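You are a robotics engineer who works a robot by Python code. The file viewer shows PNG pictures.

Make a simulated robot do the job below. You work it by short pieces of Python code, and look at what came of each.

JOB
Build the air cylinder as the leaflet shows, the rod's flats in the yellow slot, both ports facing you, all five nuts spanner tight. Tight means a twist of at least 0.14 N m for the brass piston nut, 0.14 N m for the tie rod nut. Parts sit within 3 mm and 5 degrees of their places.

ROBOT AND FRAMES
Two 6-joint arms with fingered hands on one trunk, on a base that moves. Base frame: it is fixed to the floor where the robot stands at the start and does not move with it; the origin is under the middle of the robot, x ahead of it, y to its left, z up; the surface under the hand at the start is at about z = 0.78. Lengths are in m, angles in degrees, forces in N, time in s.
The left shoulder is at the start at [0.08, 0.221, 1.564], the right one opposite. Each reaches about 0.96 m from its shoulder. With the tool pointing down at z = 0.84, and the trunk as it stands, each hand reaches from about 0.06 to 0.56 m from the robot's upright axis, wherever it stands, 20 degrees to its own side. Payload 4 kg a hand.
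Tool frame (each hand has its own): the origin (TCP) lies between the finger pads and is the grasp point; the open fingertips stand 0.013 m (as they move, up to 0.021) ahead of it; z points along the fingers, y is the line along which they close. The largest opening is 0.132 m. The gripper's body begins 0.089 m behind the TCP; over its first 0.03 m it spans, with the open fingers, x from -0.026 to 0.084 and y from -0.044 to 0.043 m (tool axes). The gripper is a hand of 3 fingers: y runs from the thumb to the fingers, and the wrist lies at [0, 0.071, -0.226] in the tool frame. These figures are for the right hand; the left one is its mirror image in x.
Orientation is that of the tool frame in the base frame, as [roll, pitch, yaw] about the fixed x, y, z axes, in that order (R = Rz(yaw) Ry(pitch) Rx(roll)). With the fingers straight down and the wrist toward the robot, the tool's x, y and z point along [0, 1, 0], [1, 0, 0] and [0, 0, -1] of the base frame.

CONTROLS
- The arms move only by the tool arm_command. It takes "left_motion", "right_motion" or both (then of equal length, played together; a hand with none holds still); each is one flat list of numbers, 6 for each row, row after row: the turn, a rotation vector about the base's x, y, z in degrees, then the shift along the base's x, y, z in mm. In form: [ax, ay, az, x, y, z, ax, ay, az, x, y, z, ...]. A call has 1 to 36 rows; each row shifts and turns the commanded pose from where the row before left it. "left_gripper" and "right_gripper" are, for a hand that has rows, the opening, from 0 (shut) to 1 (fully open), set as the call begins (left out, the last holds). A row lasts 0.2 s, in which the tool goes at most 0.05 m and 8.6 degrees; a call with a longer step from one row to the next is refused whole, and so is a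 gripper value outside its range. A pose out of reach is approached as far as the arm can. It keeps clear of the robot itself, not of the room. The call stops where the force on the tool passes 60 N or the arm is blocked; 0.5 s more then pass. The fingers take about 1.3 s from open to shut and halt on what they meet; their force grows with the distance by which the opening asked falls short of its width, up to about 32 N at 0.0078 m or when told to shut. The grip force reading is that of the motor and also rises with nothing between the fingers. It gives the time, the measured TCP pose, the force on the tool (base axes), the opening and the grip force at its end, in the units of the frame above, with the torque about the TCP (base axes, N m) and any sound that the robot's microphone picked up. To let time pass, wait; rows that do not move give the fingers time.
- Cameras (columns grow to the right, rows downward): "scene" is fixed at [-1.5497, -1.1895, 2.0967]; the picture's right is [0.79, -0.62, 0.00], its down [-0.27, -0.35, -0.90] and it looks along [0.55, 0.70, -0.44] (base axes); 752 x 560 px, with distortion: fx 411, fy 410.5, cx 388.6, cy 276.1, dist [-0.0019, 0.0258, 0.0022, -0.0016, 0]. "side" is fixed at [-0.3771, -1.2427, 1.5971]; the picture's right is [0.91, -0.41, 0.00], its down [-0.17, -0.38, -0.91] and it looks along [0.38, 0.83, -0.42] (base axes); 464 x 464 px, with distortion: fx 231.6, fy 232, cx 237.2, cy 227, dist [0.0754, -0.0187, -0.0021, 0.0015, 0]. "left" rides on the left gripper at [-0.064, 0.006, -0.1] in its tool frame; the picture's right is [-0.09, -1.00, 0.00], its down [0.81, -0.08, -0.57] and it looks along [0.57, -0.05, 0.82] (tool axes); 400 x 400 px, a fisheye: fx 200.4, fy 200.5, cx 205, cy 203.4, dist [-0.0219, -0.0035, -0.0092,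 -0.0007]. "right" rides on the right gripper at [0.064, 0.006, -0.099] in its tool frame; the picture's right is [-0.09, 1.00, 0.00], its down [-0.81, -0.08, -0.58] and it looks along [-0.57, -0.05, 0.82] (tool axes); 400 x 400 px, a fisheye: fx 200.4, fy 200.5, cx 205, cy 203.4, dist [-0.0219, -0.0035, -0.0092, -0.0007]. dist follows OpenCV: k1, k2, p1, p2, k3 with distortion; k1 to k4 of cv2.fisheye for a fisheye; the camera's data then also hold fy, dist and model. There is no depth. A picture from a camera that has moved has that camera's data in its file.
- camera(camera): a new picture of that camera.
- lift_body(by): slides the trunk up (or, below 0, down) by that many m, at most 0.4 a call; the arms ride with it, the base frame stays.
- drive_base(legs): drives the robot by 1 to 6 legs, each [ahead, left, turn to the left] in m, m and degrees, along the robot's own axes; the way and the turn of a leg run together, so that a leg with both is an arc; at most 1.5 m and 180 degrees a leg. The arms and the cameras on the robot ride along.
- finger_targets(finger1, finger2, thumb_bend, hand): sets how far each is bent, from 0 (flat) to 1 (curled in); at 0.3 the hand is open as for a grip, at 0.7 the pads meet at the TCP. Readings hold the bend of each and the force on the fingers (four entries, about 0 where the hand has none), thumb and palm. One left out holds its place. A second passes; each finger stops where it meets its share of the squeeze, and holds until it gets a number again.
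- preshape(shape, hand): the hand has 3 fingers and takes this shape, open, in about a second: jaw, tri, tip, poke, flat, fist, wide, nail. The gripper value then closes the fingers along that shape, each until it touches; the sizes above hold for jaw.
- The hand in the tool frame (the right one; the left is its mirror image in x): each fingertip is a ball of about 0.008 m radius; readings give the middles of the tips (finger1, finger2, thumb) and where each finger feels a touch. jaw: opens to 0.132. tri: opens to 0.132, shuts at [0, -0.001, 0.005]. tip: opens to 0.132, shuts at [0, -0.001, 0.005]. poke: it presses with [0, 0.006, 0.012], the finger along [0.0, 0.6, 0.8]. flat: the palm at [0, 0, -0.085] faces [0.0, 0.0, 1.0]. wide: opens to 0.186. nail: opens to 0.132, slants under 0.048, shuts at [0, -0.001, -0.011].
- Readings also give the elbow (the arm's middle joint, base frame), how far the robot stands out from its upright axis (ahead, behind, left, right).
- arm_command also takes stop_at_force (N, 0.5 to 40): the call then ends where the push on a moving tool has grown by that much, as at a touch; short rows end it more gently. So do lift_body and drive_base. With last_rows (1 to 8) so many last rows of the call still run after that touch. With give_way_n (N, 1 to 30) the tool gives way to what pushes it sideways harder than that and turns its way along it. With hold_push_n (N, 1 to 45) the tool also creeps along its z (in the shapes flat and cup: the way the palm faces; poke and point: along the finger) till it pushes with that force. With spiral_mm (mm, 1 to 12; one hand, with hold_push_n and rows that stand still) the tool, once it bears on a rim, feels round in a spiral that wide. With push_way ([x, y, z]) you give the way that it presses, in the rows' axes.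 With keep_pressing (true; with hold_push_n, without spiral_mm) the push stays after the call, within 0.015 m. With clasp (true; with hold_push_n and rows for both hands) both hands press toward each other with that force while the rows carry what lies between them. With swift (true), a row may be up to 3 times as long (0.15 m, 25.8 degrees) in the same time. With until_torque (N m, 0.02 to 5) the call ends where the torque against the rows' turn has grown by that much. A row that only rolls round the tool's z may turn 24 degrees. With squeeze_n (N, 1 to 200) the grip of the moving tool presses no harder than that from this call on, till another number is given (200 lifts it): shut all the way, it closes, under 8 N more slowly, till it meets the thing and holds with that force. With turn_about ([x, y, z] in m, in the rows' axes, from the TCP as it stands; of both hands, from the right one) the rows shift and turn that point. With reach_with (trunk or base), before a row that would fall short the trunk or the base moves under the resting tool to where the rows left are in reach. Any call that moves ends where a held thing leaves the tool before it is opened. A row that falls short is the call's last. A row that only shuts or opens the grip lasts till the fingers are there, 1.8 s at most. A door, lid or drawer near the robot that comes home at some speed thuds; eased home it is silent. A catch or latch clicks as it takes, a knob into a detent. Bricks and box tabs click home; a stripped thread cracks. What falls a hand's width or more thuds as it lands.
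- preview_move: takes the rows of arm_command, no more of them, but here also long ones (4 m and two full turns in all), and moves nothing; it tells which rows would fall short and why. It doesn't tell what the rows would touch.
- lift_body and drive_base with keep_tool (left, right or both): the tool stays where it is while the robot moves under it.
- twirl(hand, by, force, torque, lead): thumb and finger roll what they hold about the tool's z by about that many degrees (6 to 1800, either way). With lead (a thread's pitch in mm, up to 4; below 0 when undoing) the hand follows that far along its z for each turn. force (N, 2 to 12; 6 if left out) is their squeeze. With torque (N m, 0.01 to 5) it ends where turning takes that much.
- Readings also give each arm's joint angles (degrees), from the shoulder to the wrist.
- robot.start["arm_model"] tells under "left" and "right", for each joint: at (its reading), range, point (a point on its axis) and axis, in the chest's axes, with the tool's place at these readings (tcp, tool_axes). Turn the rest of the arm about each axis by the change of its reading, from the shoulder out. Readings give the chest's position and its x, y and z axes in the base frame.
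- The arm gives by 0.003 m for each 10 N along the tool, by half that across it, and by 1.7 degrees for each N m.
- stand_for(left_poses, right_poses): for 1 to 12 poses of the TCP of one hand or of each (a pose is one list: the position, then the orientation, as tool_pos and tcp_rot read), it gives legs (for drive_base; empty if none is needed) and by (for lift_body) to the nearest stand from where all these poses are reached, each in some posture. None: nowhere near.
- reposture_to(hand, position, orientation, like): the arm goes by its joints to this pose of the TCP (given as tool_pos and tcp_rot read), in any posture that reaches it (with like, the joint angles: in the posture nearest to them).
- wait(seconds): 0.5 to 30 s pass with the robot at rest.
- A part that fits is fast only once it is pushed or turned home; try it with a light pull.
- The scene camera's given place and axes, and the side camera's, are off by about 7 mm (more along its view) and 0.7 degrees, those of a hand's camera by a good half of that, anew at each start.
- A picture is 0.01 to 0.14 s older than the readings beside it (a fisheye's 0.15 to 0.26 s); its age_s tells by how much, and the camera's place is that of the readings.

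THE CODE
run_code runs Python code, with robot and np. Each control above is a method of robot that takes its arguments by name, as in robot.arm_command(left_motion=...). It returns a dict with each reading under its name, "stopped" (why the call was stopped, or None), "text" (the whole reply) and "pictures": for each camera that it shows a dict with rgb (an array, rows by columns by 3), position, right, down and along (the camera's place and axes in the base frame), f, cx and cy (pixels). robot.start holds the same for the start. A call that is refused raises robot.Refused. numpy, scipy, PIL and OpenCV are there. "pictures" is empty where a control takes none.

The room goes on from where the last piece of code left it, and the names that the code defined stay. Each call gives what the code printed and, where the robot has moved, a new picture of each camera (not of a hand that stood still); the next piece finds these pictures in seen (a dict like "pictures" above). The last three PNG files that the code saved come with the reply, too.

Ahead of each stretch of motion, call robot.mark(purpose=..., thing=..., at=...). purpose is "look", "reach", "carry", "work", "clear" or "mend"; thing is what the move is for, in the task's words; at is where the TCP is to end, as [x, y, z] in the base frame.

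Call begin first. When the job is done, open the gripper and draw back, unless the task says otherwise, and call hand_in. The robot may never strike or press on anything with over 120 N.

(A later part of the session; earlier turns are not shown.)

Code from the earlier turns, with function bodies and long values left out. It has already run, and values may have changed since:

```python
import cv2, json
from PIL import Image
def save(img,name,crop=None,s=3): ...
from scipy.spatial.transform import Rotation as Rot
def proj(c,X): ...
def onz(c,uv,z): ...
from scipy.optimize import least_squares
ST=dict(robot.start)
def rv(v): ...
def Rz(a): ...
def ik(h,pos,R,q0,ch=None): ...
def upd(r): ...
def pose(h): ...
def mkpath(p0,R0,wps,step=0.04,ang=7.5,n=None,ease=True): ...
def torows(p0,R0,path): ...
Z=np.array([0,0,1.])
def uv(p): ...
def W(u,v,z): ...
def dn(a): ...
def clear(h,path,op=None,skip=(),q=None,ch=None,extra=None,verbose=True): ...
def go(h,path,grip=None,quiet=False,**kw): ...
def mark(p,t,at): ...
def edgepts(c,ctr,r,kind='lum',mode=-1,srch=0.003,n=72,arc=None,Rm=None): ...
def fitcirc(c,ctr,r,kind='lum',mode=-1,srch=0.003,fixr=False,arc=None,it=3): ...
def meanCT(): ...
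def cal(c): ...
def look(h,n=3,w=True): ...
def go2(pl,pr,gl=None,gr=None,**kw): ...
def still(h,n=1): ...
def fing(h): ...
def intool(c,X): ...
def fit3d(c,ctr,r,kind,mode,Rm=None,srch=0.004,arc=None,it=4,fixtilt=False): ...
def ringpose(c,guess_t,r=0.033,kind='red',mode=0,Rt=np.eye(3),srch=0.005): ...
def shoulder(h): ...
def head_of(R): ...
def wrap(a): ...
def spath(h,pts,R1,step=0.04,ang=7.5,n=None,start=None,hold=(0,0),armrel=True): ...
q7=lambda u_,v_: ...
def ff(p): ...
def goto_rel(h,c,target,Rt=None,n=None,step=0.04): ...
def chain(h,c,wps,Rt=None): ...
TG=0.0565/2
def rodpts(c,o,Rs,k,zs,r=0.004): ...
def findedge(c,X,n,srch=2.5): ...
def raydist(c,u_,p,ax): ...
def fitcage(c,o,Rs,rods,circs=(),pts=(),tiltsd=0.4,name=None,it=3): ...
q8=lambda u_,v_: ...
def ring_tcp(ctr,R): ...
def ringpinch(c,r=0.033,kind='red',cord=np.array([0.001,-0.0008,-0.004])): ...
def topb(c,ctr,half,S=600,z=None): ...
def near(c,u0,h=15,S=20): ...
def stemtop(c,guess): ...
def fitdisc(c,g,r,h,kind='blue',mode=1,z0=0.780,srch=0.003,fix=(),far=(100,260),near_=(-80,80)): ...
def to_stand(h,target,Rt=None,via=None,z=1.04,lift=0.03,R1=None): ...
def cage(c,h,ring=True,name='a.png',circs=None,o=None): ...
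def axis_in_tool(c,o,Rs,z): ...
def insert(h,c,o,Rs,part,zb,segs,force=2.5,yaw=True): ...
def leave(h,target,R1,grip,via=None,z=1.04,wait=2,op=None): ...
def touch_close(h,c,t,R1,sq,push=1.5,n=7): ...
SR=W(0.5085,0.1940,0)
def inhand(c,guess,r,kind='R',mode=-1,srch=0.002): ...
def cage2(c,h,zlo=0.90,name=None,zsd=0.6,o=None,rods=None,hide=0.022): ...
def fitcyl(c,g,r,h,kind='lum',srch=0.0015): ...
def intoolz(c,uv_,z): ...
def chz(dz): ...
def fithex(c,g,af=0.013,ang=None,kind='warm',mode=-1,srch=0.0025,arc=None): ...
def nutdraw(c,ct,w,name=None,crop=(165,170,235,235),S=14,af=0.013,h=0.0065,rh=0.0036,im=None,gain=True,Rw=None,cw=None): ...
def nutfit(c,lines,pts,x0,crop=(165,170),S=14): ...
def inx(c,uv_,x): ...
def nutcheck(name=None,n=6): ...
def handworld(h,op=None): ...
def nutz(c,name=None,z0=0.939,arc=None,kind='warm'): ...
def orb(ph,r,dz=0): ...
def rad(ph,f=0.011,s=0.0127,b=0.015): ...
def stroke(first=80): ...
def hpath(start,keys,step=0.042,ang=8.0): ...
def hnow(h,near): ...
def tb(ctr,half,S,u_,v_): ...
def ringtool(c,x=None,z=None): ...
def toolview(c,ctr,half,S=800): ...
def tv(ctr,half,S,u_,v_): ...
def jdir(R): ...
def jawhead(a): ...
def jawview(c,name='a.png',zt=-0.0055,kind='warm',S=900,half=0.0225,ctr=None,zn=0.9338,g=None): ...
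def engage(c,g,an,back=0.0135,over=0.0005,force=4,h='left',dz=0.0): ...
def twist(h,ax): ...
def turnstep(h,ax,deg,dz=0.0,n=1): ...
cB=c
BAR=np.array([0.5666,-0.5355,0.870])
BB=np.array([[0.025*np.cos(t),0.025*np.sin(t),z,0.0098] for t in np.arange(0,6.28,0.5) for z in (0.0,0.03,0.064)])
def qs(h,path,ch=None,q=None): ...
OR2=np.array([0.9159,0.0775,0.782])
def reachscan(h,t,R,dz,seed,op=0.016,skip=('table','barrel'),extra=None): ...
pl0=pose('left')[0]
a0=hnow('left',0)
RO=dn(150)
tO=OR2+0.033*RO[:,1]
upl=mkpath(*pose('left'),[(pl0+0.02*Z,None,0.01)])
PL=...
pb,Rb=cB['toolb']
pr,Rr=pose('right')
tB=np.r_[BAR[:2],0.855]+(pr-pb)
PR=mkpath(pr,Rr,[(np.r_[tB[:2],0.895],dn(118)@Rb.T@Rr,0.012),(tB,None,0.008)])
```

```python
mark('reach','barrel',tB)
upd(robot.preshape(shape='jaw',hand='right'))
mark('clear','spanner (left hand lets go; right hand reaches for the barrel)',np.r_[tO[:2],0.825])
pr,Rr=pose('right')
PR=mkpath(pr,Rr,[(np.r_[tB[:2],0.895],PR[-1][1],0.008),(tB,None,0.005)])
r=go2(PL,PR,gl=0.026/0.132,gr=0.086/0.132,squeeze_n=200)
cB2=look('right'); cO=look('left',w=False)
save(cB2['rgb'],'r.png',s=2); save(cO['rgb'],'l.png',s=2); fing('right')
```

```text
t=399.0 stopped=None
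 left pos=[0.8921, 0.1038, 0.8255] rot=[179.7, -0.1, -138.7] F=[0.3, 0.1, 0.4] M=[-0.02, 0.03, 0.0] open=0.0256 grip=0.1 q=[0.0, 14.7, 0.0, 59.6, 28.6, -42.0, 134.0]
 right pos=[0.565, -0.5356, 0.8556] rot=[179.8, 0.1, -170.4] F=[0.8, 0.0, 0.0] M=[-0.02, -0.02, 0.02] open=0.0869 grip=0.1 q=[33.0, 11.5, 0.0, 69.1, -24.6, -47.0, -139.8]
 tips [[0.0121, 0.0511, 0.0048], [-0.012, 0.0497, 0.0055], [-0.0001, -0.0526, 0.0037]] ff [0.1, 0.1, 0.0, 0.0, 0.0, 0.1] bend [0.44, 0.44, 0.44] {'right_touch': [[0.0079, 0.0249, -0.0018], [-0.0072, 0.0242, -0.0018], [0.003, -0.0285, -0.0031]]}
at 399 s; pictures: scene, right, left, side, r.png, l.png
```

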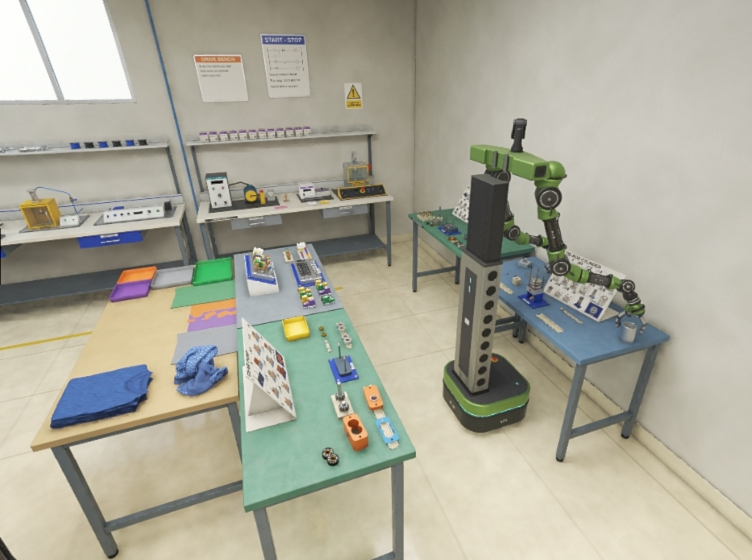

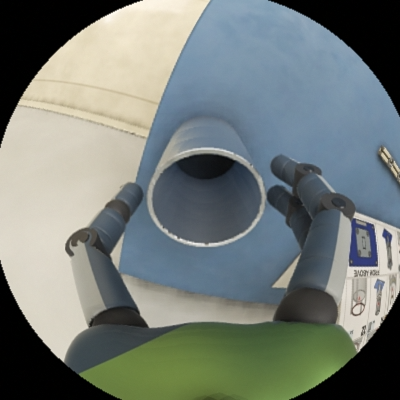

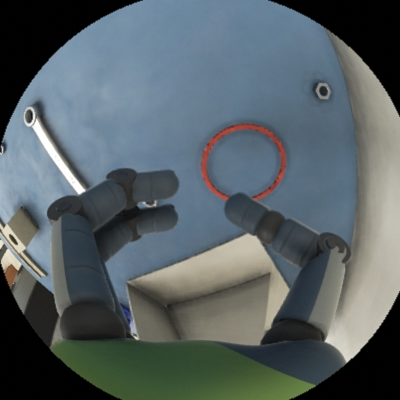

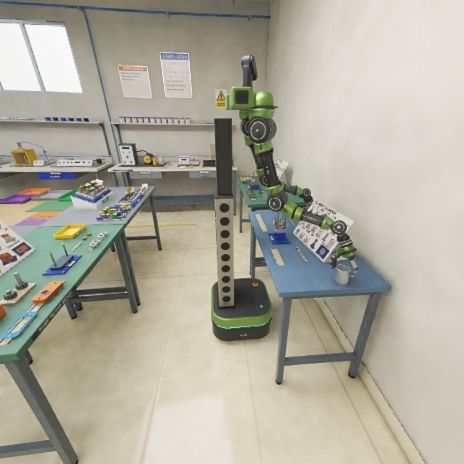

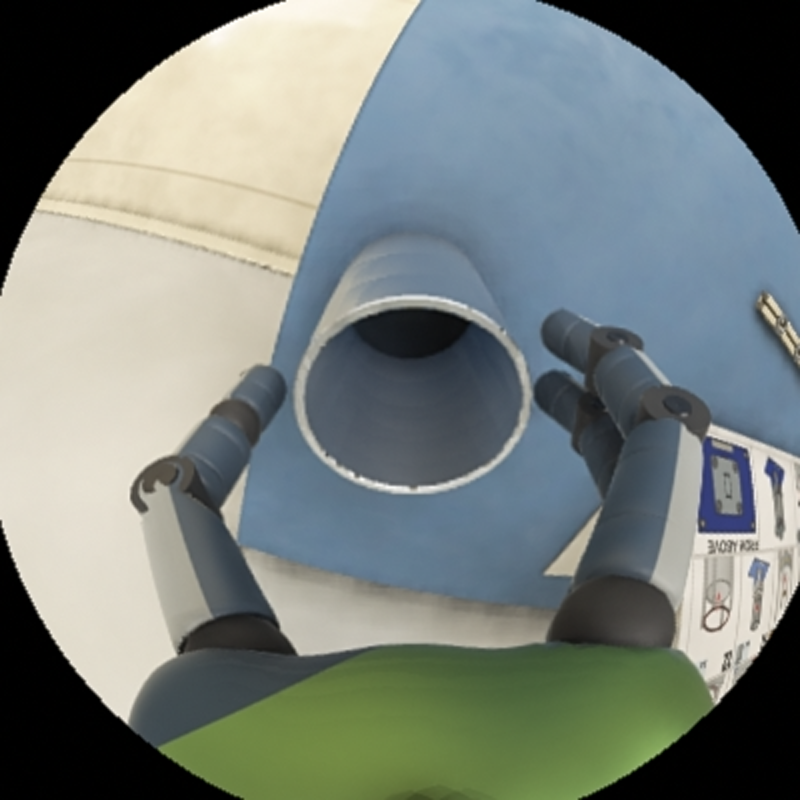

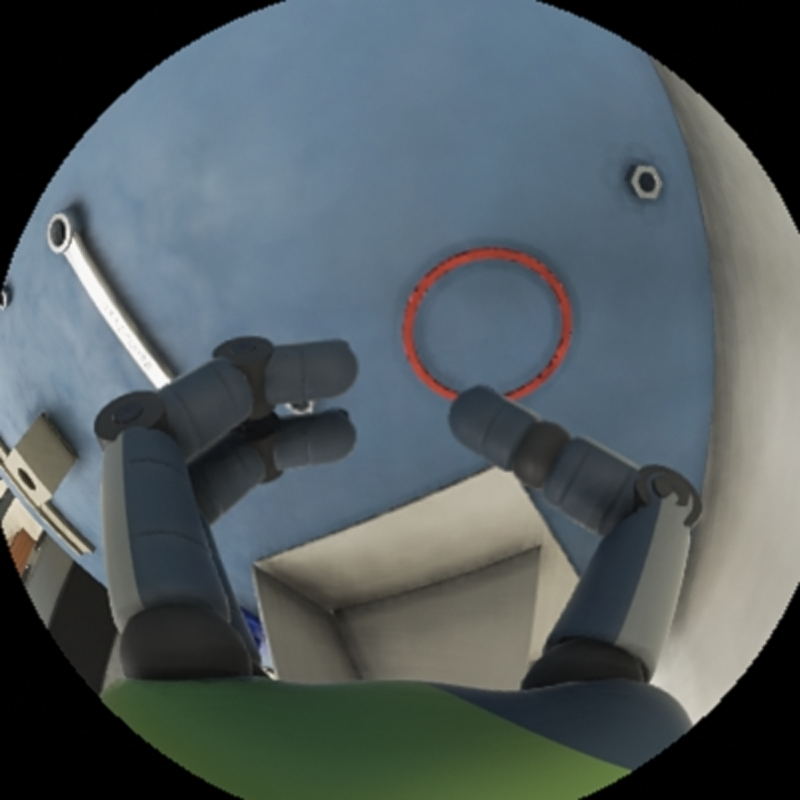

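```python
c=cB2; p,R=c['toolb']
fo=fitcirc(c,BAR,0.0344,'lum',-1,0.003); fi=fitcirc(c,fo['c'],0.0313,'lum',1,0.002)
print(fo['c'],fo['r'],fo['rms'],fi['c'],fi['r'],'in tool',R.T@(fi['c']-p))
f=fitcirc(cO,OR2,0.033,'red',0,0.006); print('ring',f['c'],f['r'],f['rms'],f['n']); OR2=f['c']
print('far nut',onz(cO,[323,91],0.7865) if True else None)
```

```text
[ 0.566  -0.5343  0.87  ] 0.03421827220934784 0.11906004153855454 [ 0.5658 -0.5342  0.87  ] 0.03115921457958068 in tool [ 0.0002  0.0004 -0.015 ]
ring [0.9157 0.0782 0.782 ] 0.03305343081129455 0.10584382634723846 64
far nut [1.0052 0.0899 0.7865]
at 399 s; pictures: none, as the robot has not moved
```

```python
mark('reach','barrel',pose('right')[0])
r=go('right',still('right',4),grip=0,squeeze_n=14); fing('right')
p,R=pose('right')
mark('carry','barrel',W(0.5085,0.1945,1.108))
r=go('right',mkpath(p,R,[(p+0.004*Z,R,0.002),(p+0.03*Z,R,0.009)])); fing('right')
cB3=look('right'); save(cB3['rgb'],'r.png',s=2)
```

```text
t=401.3 stopped=None
 right pos=[0.5651, -0.5357, 0.8551] rot=[179.7, 0.1, -170.4] F=[-0.8, -0.8, -0.4] M=[0.0, -0.01, 0.0] open=0.0613 grip=13.3 q=[33.0, 11.5, 0.0, 69.0, -24.6, -47.0, -139.8]
 tips [[0.0129, 0.0402, 0.0052], [-0.0117, 0.0395, 0.0049], [0.0001, -0.0385, 0.0037]] ff [7.0, 6.8, 0.0, 0.1, 14.0, 0.1] bend [0.51, 0.51, 0.51] {'right_touch': [[0.0098, 0.034, 0.0052], [-0.0104, 0.0338, 0.0049], [0.0, -0.0328, 0.004]]}
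t=403.0 stopped=None
 right pos=[0.5662, -0.5355, 0.8854] rot=[179.7, 0.1, -170.4] F=[0.1, 0.2, -1.6] M=[-0.01, -0.01, 0.0] open=0.0613 grip=13.6 q=[33.1, 10.3, 0.0, 75.9, -22.6, -52.2, -142.8]
 tips [[0.0129, 0.0402, 0.0052], [-0.0117, 0.0395, 0.0049], [0.0001, -0.0385, 0.0037]] ff [7.0, 7.0, 0.0, 0.1, 13.9, 0.0] bend [0.51, 0.51, 0.51] {'right_touch': [[0.0097, 0.0344, 0.0051], [-0.0104, 0.0332, 0.0048], [-0.0002, -0.0327, 0.0039]]}
at 404 s; pictures: scene, right, side, r.png
```

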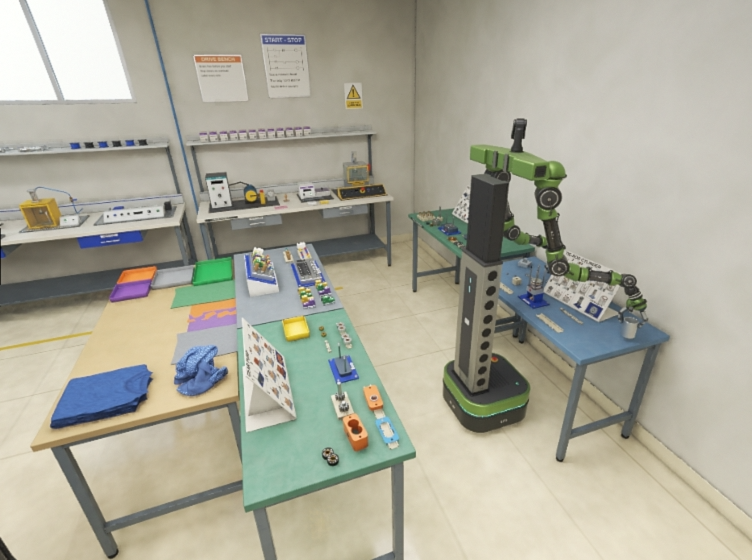

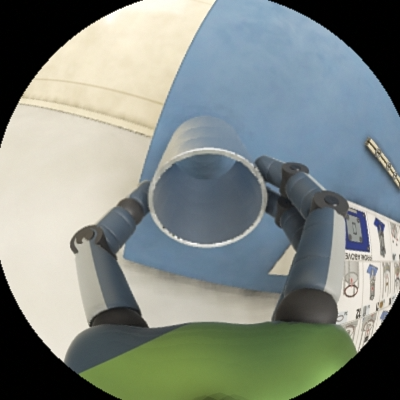

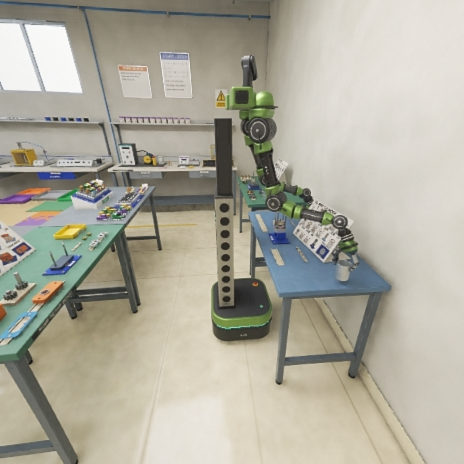

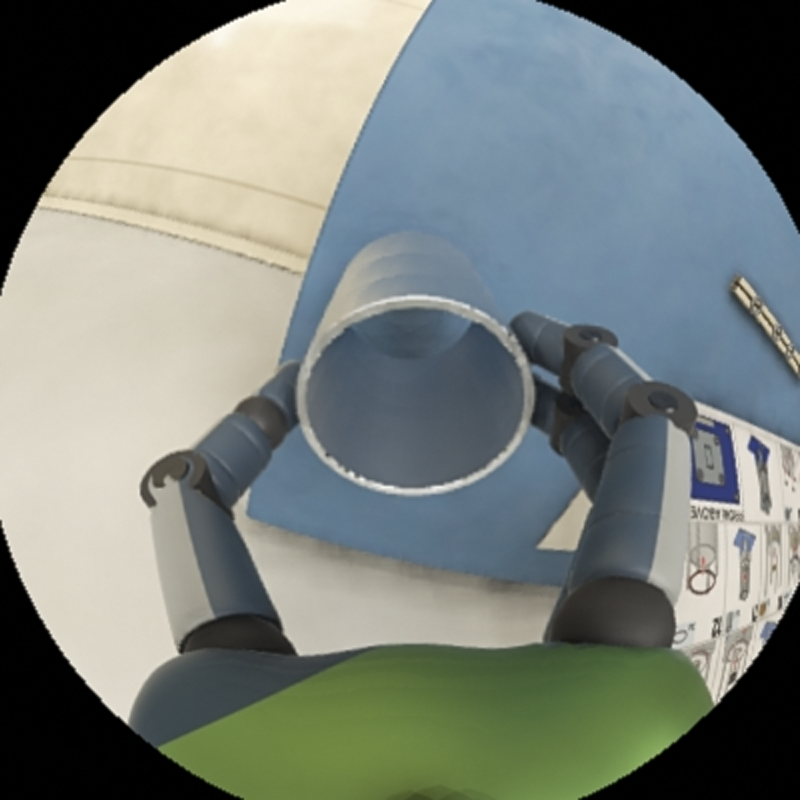

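```python
p,R=pose('right'); a0=hnow('right',118)
keys=[(W(0.655,-0.20,0.97),133),(W(0.61,-0.03,1.05),156),(W(0.555,0.10,1.104),172),(W(0.5085+0.001,0.1945,1.106),180.3)]
P=hpath((p,a0),keys,step=0.036,ang=7)
res,q=clear('right',P,op=0.069,skip=('barrel',),extra=BB)
mark('carry','barrel',P[-1][0])
r=go('right',P); fing('right')
cB4=look('right'); save(cB4['rgb'],'r.png',(80,60,330,310),4)
```

```text
right 18 rows; ikerr 0.0 jump 8 margin 5 [ -57  -11    0  138  -33 -100 -137] {'table': (0.051, 0), 'cage': (0.017, 15)}
t=407.7 stopped=None
 right pos=[0.5426, 0.0216, 1.1062] rot=[-179.6, 0.0, -108.8] F=[0.9, 0.1, -1.0] M=[0.01, 0.01, -0.01] open=0.0611 grip=13.8 q=[-58.5, -12.4, 0.0, 138.5, -34.2, -100.0, -135.6]
 tips [[0.0118, 0.0387, 0.0054], [-0.0117, 0.0395, 0.0049], [0.0001, -0.0385, 0.0037]] ff [7.0, 7.1, 0.0, 0.1, 13.6, 0.0] bend [0.51, 0.51, 0.51] {'right_touch': [[0.0094, 0.034, 0.0043], [-0.0102, 0.0335, 0.0044], [-0.0008, -0.0331, 0.0043]]}
at 408 s; pictures: scene, right, side, r.png
```

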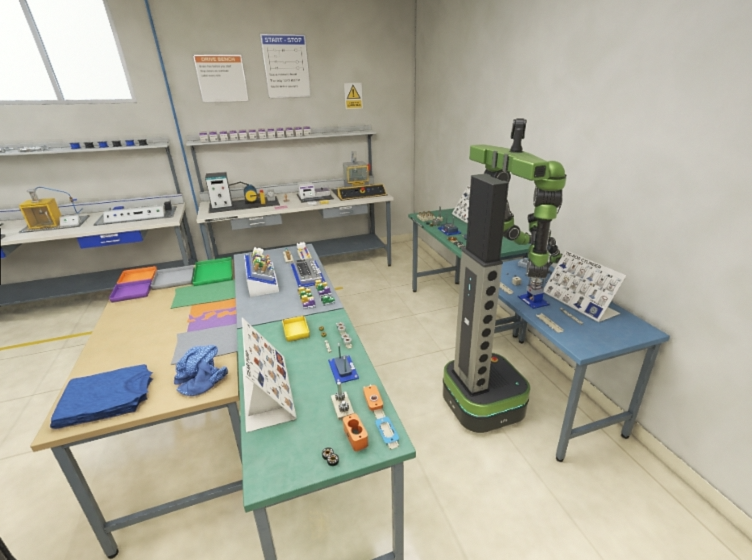

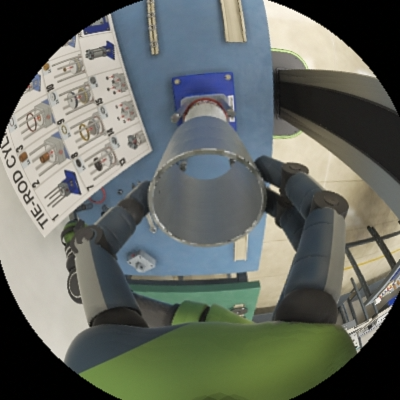

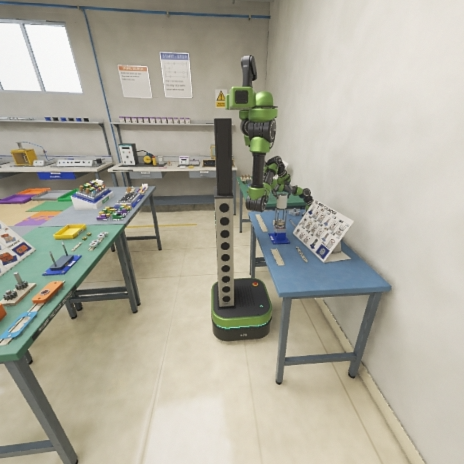

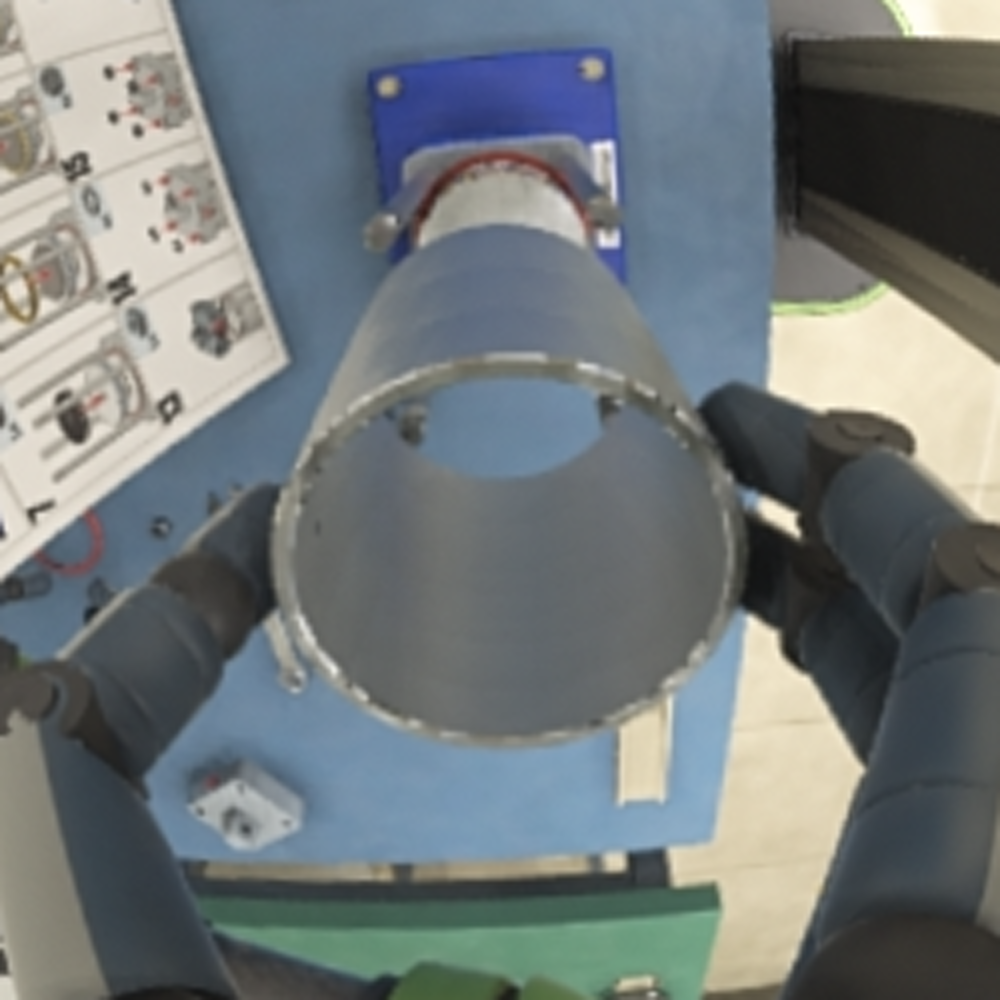

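```python
def barrelfit(c,top=np.array([0.0,0.001,-0.015]),w=np.zeros(2),ro=0.0343,ri=0.0312,L=0.090,name=None,bot=True):
    p,R=c['toolb']; g=np.array(top,float); w=np.array(w,float); cam=R.T@(c['position']-p); hd=np.degrees(np.arctan2(cam[1],cam[0]))
    for k in range(4):
        Rm=R@rv([w[0],w[1],0]); S=[]
        items=[(0,ro,(-180,180),'lum',2,0.0012),(0,ri,(-180,180),'lum',2,0.0012)]
        if bot: items+=[(L,ro,(-55,55),'lum',2,0.003),(L,ri,(130,230),'blue',2,0.003)]
        for dz,r,(a,b),kind,mode,sr in items:
            X,ww=edgepts(c,p+R@g+dz*Rm[:,2],r,kind,mode,sr*(1 if k<2 else .6),n=120,arc=[(hd+a,hd+b)],Rm=Rm); X=X[ww>0.4*np.percentile(ww,70)]; S.append((X-c['position'],dz,r))
        def f(x):
            n=(R@rv([x[3],x[4],0]))[:,2]; o=[]
            for D,dz,r in S:
                cc=p+R@x[:3]/1000+dz*n; Y=c['position']+D*(((cc-c['position'])@n)/(D@n))[:,None]; o.append((np.linalg.norm(Y-cc,axis=1)-r)*1000)
            o.append(x[3:]*0.01); return np.concatenate(o)
        s=least_squares(f,np.r_[g*1000,w],loss='cauchy',f_scale=0.25); g=s.x[:3]/1000; w=s.x[3:]
    Rm=R@rv([w[0],w[1],0]); T=p+R@g; B=T+L*Rm[:,2]
    print('top',g,'rot',np.round(w,2),'bottom in tool',R.T@(B-p),'top uv',uv(T),'bottom uv',uv(B),[len(x[0]) for x in S],round(float(np.median(np.abs(s.fun))),2))
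    return g,w,T,B
def circ(cc,r,Rm=np.eye(3),n=60):
    t=np.linspace(0,2*np.pi,n,endpoint=False); return cc+np.c_[r*np.cos(t),r*np.sin(t),0*t]@Rm.T
def overlay(c,sets,name,box=(120,70,290,260),S=6):
    x0,y0,x1,y1=box; im=cv2.resize(np.ascontiguousarray(c['rgb'][y0:y1,x0:x1]),None,fx=S,fy=S,interpolation=cv2.INTER_CUBIC)
    for X,col in sets:
        for a,b in np.atleast_2d(proj(c,np.atleast_2d(X))): cv2.circle(im,(int(8*((a-x0+.5)*S-.5)),int(8*((b-y0+.5)*S-.5))),9,col,-1,cv2.LINE_AA,3)
    Image.fromarray(im).save(name)
c=cB4; g,w,T,B=barrelfit(c); Rm=c['toolb'][1]@rv([w[0],w[1],0])
tops=[SR+1.016*Z+Rz(-18.7)@[i*TG,j*TG,0] for i in(1,-1) for j in (1,-1)]
overlay(c,[(circ(T,0.0343,Rm),(255,0,0)),(circ(B,0.0343,Rm),(0,255,0)),(circ(B,0.0312,Rm),(255,255,0))]+[(circ(t,0.004,n=14),(255,0,255)) for t in tops]+[(circ(SR+0.884*Z,0.033),(0,255,255))],'r.png',(155,85,255,195),9)
print(uv(c['toolb'][0]),SR,TG)
```

```text
top [-0.0003  0.0009 -0.015 ] rot [0.59 0.09] bottom in tool [-0.0002  0.      0.075 ] top uv [0.5069 0.1976 1.1211] bottom uv [0.5083 0.1977 1.0311] [60, 84, 31, 33] 0.15
[0.5079 0.1973 1.1062] [0.5439 0.0207 0.    ] 0.02825
at 408 s; pictures: r.png
```

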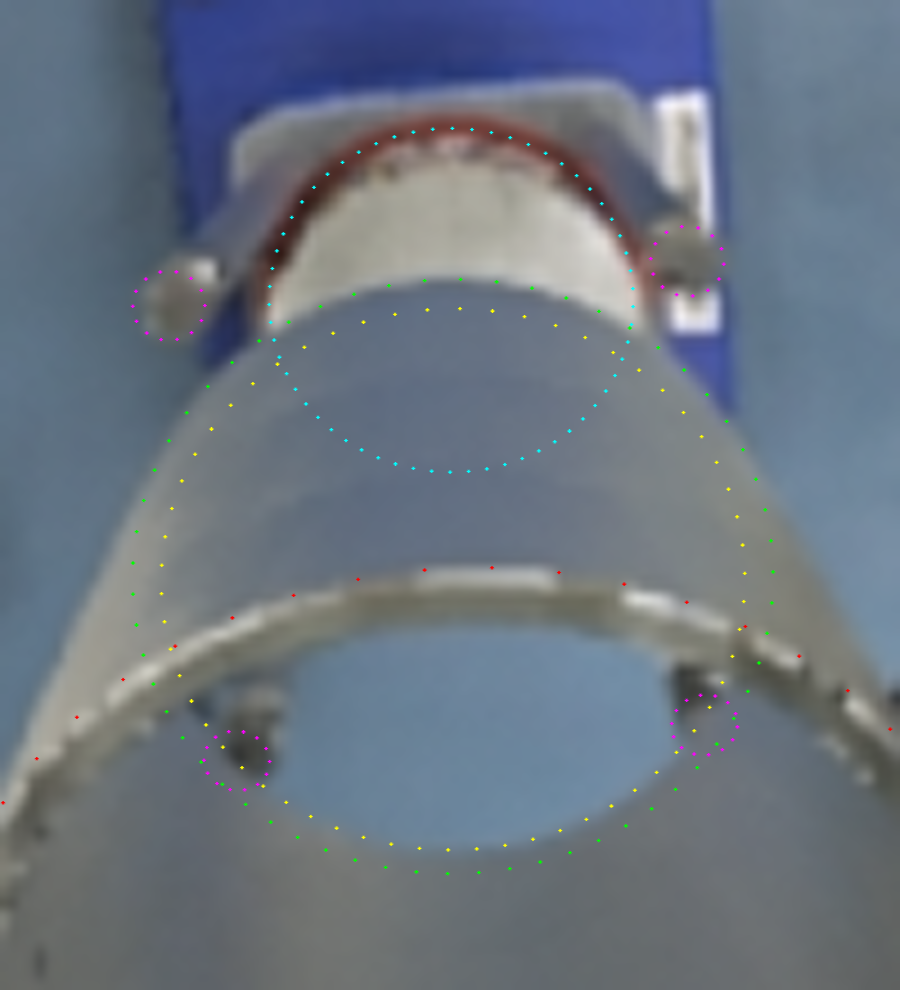

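```python
def alignbarrel(c,g,w,T,B,tgt,zb,gain=1.0):
    pb,Rb=c['toolb']; p,R=pose('right'); n=(B-T)/np.linalg.norm(B-T)
    ax=np.cross(n,-Z); dR=Rot.from_rotvec(ax*gain).as_matrix()
    newp=np.r_[tgt[:2],zb]+dR@(pb-B)
    return p+(newp-pb),dR@R
p1,R1=alignbarrel(c,g,w,T,B,SR,1.0205)
print(uv(p1)-uv(pose('right')[0]))
mark('carry','barrel',np.r_[SR[:2],0.961])
r=go('right',mkpath(*pose('right'),[(p1,R1,0.004)]))
c=cB5=look('right'); g,w,T,B=barrelfit(c,g,w); Rm=c['toolb'][1]@rv([w[0],w[1],0])
overlay(c,[(circ(T,0.0343,Rm),(255,0,0)),(circ(B,0.0343,Rm),(0,255,0)),(circ(B,0.0312,Rm),(255,255,0))]+[(circ(t,0.004,n=14),(255,0,255)) for t in tops]+[(circ(SR+0.884*Z,0.033),(0,255,255))],'r.png',(155,85,255,195),9)
```

```text
[ 0.0014 -0.0036 -0.0106]
t=409.1 stopped=None
 right pos=[0.5447, 0.0185, 1.0946] rot=[179.7, -0.3, -108.7] F=[0.3, 0.5, -1.4] M=[-0.03, 0.01, 0.0] open=0.0611 grip=14.0 q=[-57.0, -13.1, 0.0, 137.4, -32.9, -98.5, -135.6]
top [-0.0004  0.0009 -0.0149] rot [0.47 0.08] bottom in tool [-0.0002  0.0002  0.0751] top uv [0.5098 0.1938 1.1105] bottom uv [0.51   0.1934 1.0205] [61, 85, 32, 30] 0.15
at 410 s; pictures: scene, right, side, r.png
```

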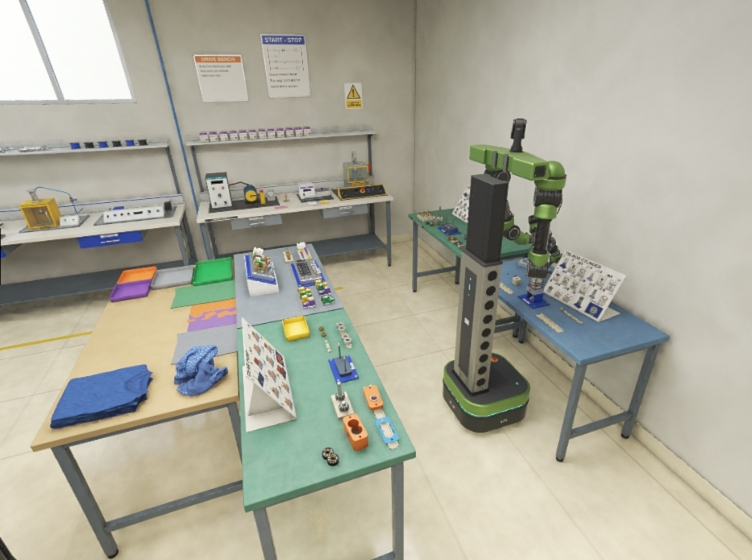

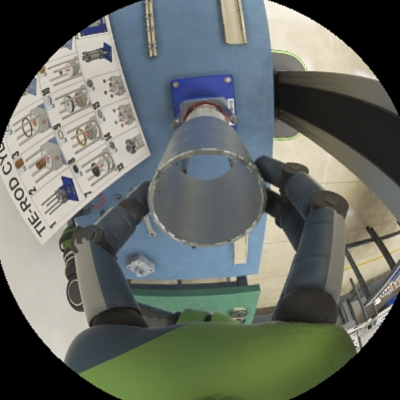

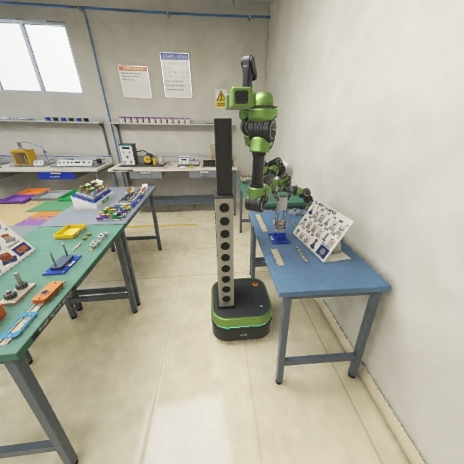

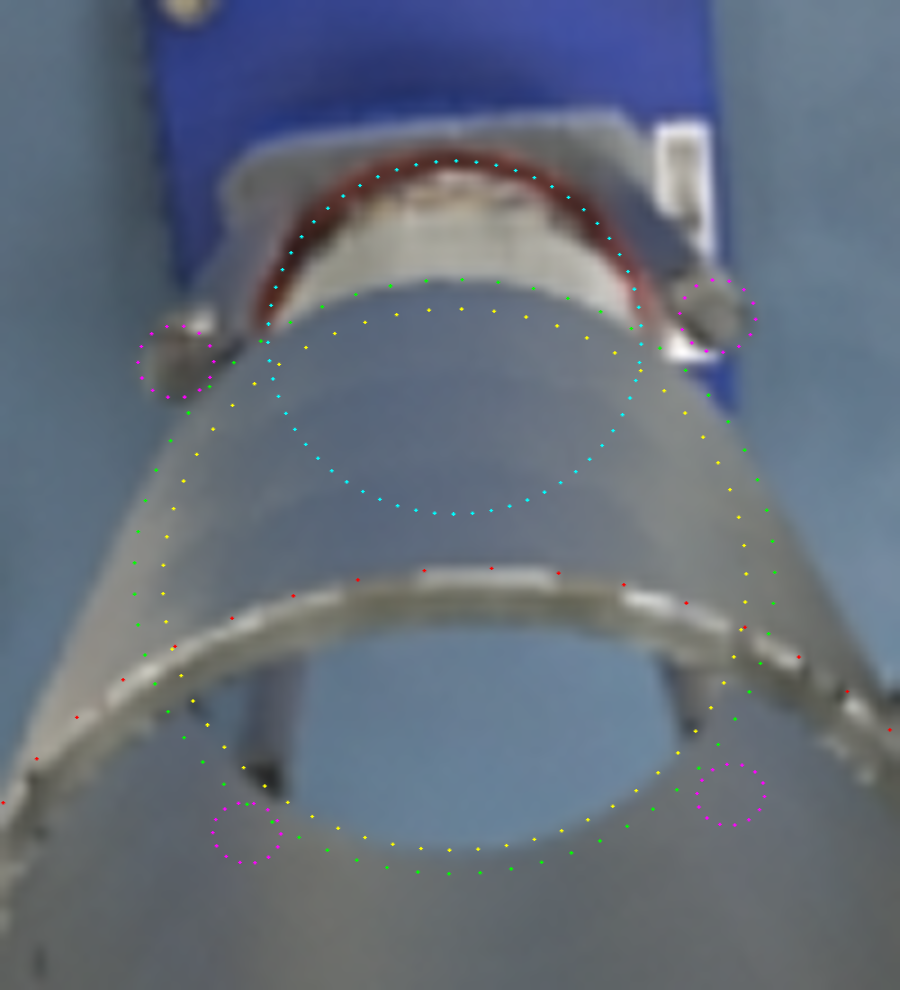

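```python
p,R=pose('right'); d=np.r_[SR[:2]-B[:2],0]*0.9
zoff=p[2]-B[2]
path=mkpath(p,R,[(p+d-0.001*Z,R,0.003),(p+d-0.010*Z,R,0.003),(np.r_[(p+d)[:2],0.934+zoff],R,0.02)])
r=go('right',path,stop_at_force=3); fing('right')
c=cB6=look('right'); g,w,T,B=barrelfit(c,g,w); Rm=c['toolb'][1]@rv([w[0],w[1],0])
overlay(c,[(circ(T,0.0343,Rm),(255,0,0)),(circ(B,0.0343,Rm),(0,255,0)),(circ(B,0.0312,Rm),(255,255,0))]+[(circ(t,0.004,n=14),(255,0,255)) for t in tops]+[(circ(SR+0.927*Z,0.031),(0,255,255))],'r.png',(135,85,285,255),6)
```

```text
t=413.9 stopped=None
 right pos=[0.5434, 0.0197, 1.0088] rot=[179.7, -0.3, -108.7] F=[-0.2, -0.1, -0.8] M=[-0.01, -0.01, 0.0] open=0.061 grip=13.8 q=[-57.2, -18.4, 0.0, 126.2, -32.7, -84.8, -126.5]
 tips [[0.0118, 0.0387, 0.0054], [-0.0117, 0.0395, 0.0049], [0.0001, -0.0385, 0.0037]] ff [6.8, 6.8, 0.0, 0.0, 13.3, 0.1] bend [0.51, 0.51, 0.51] {'right_touch': [[0.0105, 0.0342, 0.0049], [-0.0099, 0.0346, 0.0046], [-0.0003, -0.0334, 0.0042]]}
top [-0.0005  0.0008 -0.0147] rot [ 0.39 -0.26] bottom in tool [-0.0009  0.0002  0.0753] top uv [0.5081 0.1939 1.0237] bottom uv [0.5082 0.1938 0.9337] [72, 79, 17, 31] 0.17
at 414 s; pictures: scene, right, side, r.png
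```

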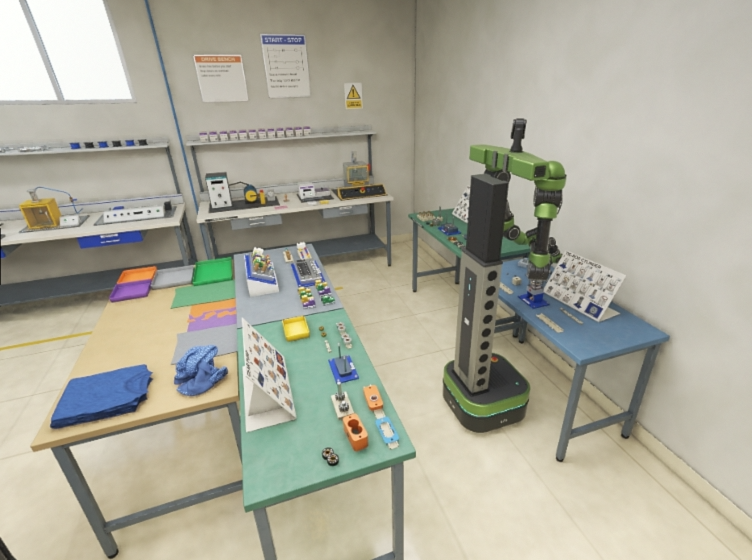

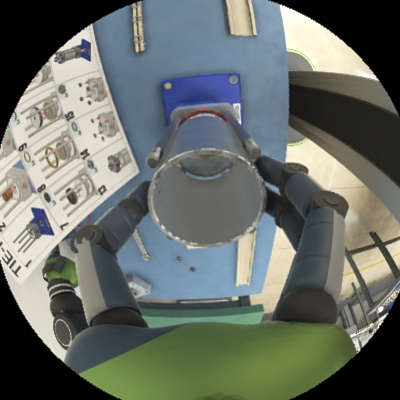

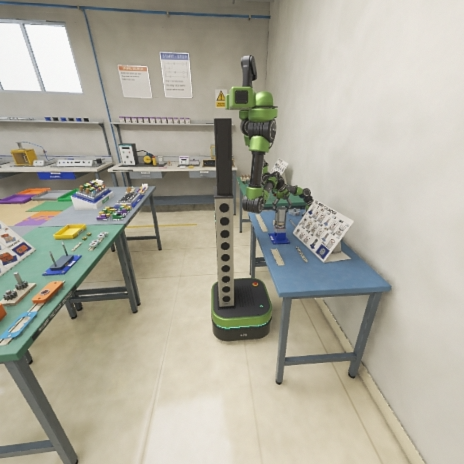

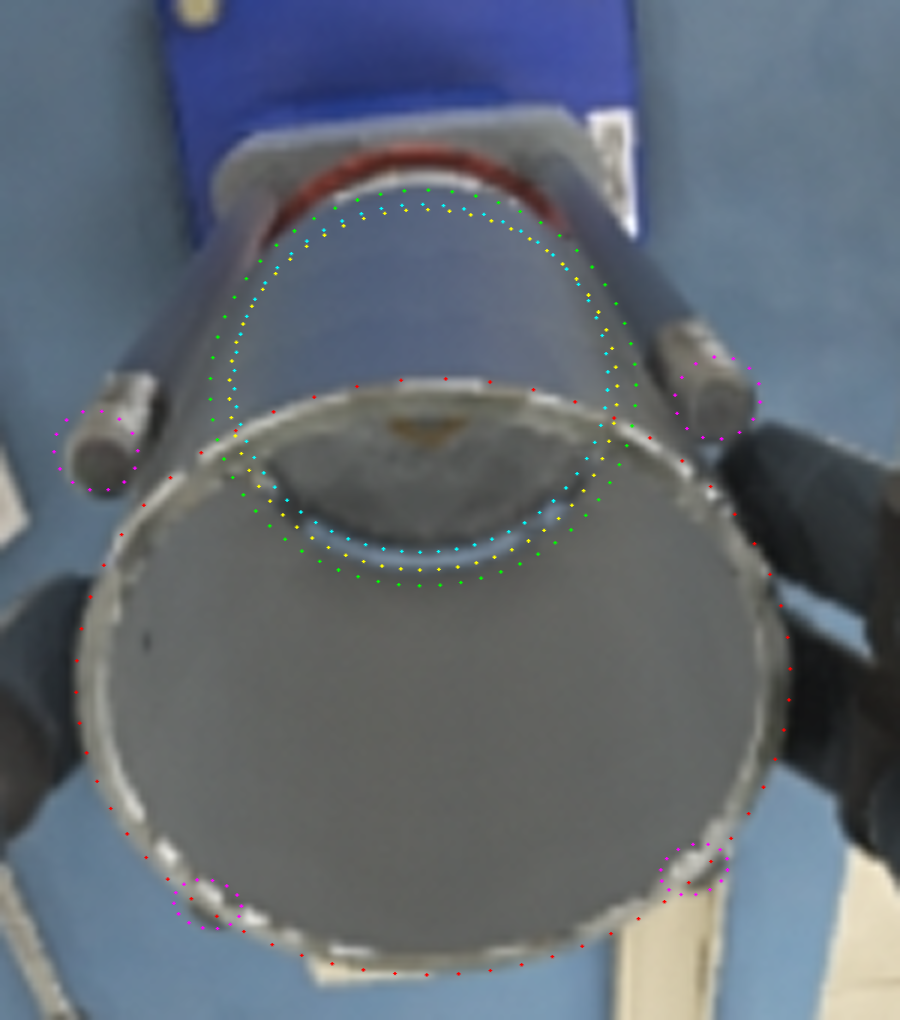

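```python
p,R=pose('right'); zoff=0.0751
mark('work','barrel (slide over the piston)',np.r_[p[:2],0.960])
path=mkpath(p,R,[(np.r_[p[:2],0.920+zoff],R,0.002),(np.r_[p[:2],0.893+zoff],R,0.004),(np.r_[p[:2],0.880+zoff],R,0.002)])
r=go('right',path,stop_at_force=4); fing('right')
c=cB7=look('right'); print(ST['right_force'],ST['right_moment']); g,w,T,B=barrelfit(c,g,w); Rm=c['toolb'][1]@rv([w[0],w[1],0])
overlay(c,[(circ(T,0.0343,Rm),(255,0,0)),(circ(B,0.0343,Rm),(0,255,0))],'r.png',(135,85,285,255),6)
```

```text
t=419.2 stopped=stopped in row 21 (right hand): the force on the tool changed by as much as was asked; the commanded pose now lies on the row's line, as far along as the tool got
 right pos=[0.5446, 0.0191, 0.9596] rot=[179.7, -0.2, -108.7] F=[-1.2, 0.3, -0.1] M=[0.01, 0.01, 0.0] open=0.061 grip=14.3 q=[-57.3, -19.4, 0.0, 118.4, -33.5, -77.5, -121.6]
['clock: 419.2', "right joints allow a turn about the tool's z of: [50.0, -40.0]", "stopped in row 21 (right hand): the force on the tool changed by as much as was asked; the commanded pose now lies on the row's line, as far along as the tool got"]
 tips [[0.0118, 0.0387, 0.0054], [-0.0117, 0.0395, 0.0049], [0.0001, -0.0385, 0.0037]] ff [7.1, 7.3, 0.0, 0.0, 14.0, 0.0] bend [0.51, 0.51, 0.51] {'right_touch': [[0.0104, 0.0339, 0.0047], [-0.0107, 0.034, 0.0048], [-0.0001, -0.0332, 0.0037]]}
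[0.6, 0.9, 0.0] [0.02, -0.03, -0.01]
top [-0.0003  0.0005 -0.015 ] rot [ 0.28 -0.44] bottom in tool [-0.001   0.0001  0.075 ] top uv [0.509  0.1938 0.9738] bottom uv [0.5089 0.1942 0.8838] [60, 83, 34, 11] 0.16
at 420 s; pictures: scene, right, side, r.png
```

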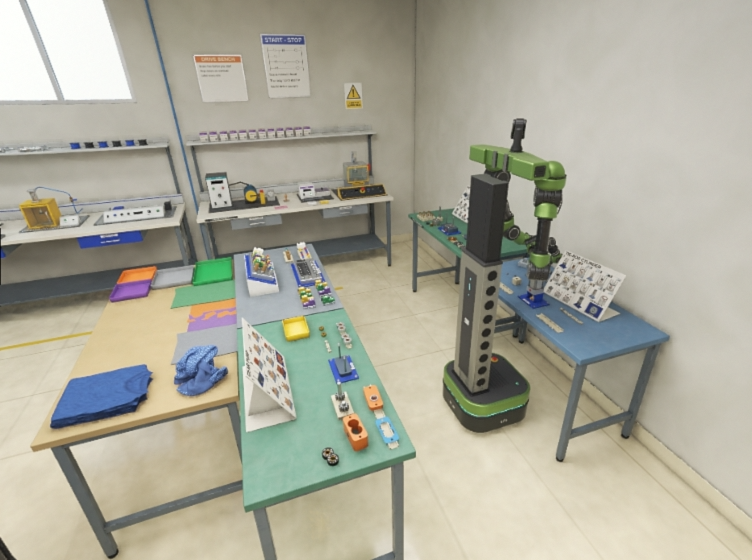

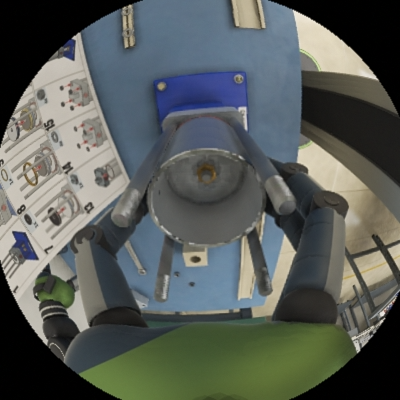

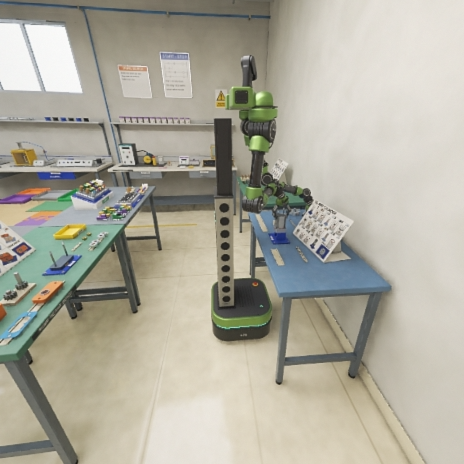

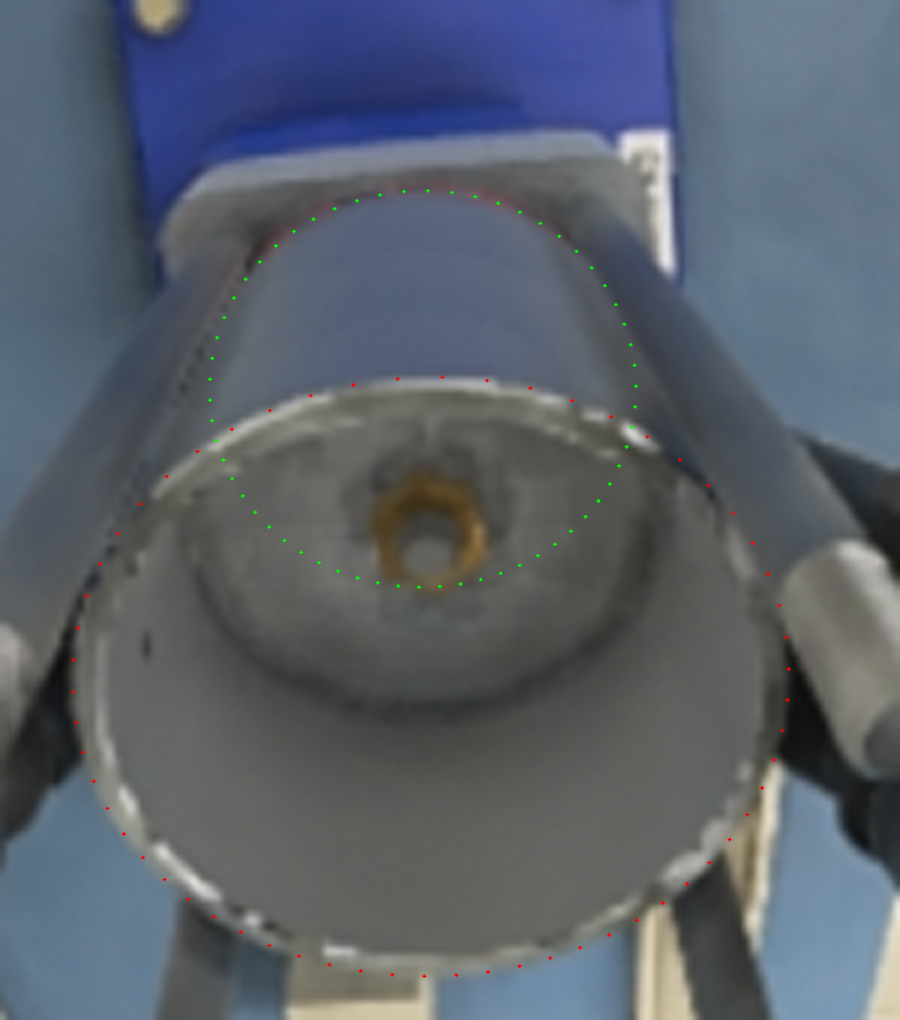

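```python
mark('work','barrel (press home)',pose('right')[0])
r=go('right',still('right',6),hold_push_n=7); fing('right')
c=look('right',w=False); g,w,T,B=barrelfit(c,g,w); BT=T
```

```text
t=421.1 stopped=None
 right pos=[0.5446, 0.0192, 0.9591] rot=[179.7, -0.2, -108.7] F=[-0.4, 0.3, 5.2] M=[0.01, 0.06, 0.03] open=0.061 grip=14.0 q=[-57.3, -19.4, 0.0, 118.3, -33.5, -77.3, -121.5]
 tips [[0.0118, 0.0387, 0.0054], [-0.0117, 0.0395, 0.0049], [0.0001, -0.0385, 0.0037]] ff [7.3, 7.3, 0.0, 0.0, 14.3, 0.0] bend [0.51, 0.51, 0.51] {'right_touch': [[0.0098, 0.034, 0.0056], [-0.0097, 0.0343, 0.0058], [-0.0009, -0.0335, 0.0043]]}
top [-0.0002  0.0006 -0.0155] rot [ 0.32 -0.32] bottom in tool [-0.0007  0.0001  0.0745] top uv [0.5088 0.194  0.9742] bottom uv [0.5088 0.1943 0.8842] [67, 87, 34, 9] 0.21
at 421 s; pictures: scene, side
```

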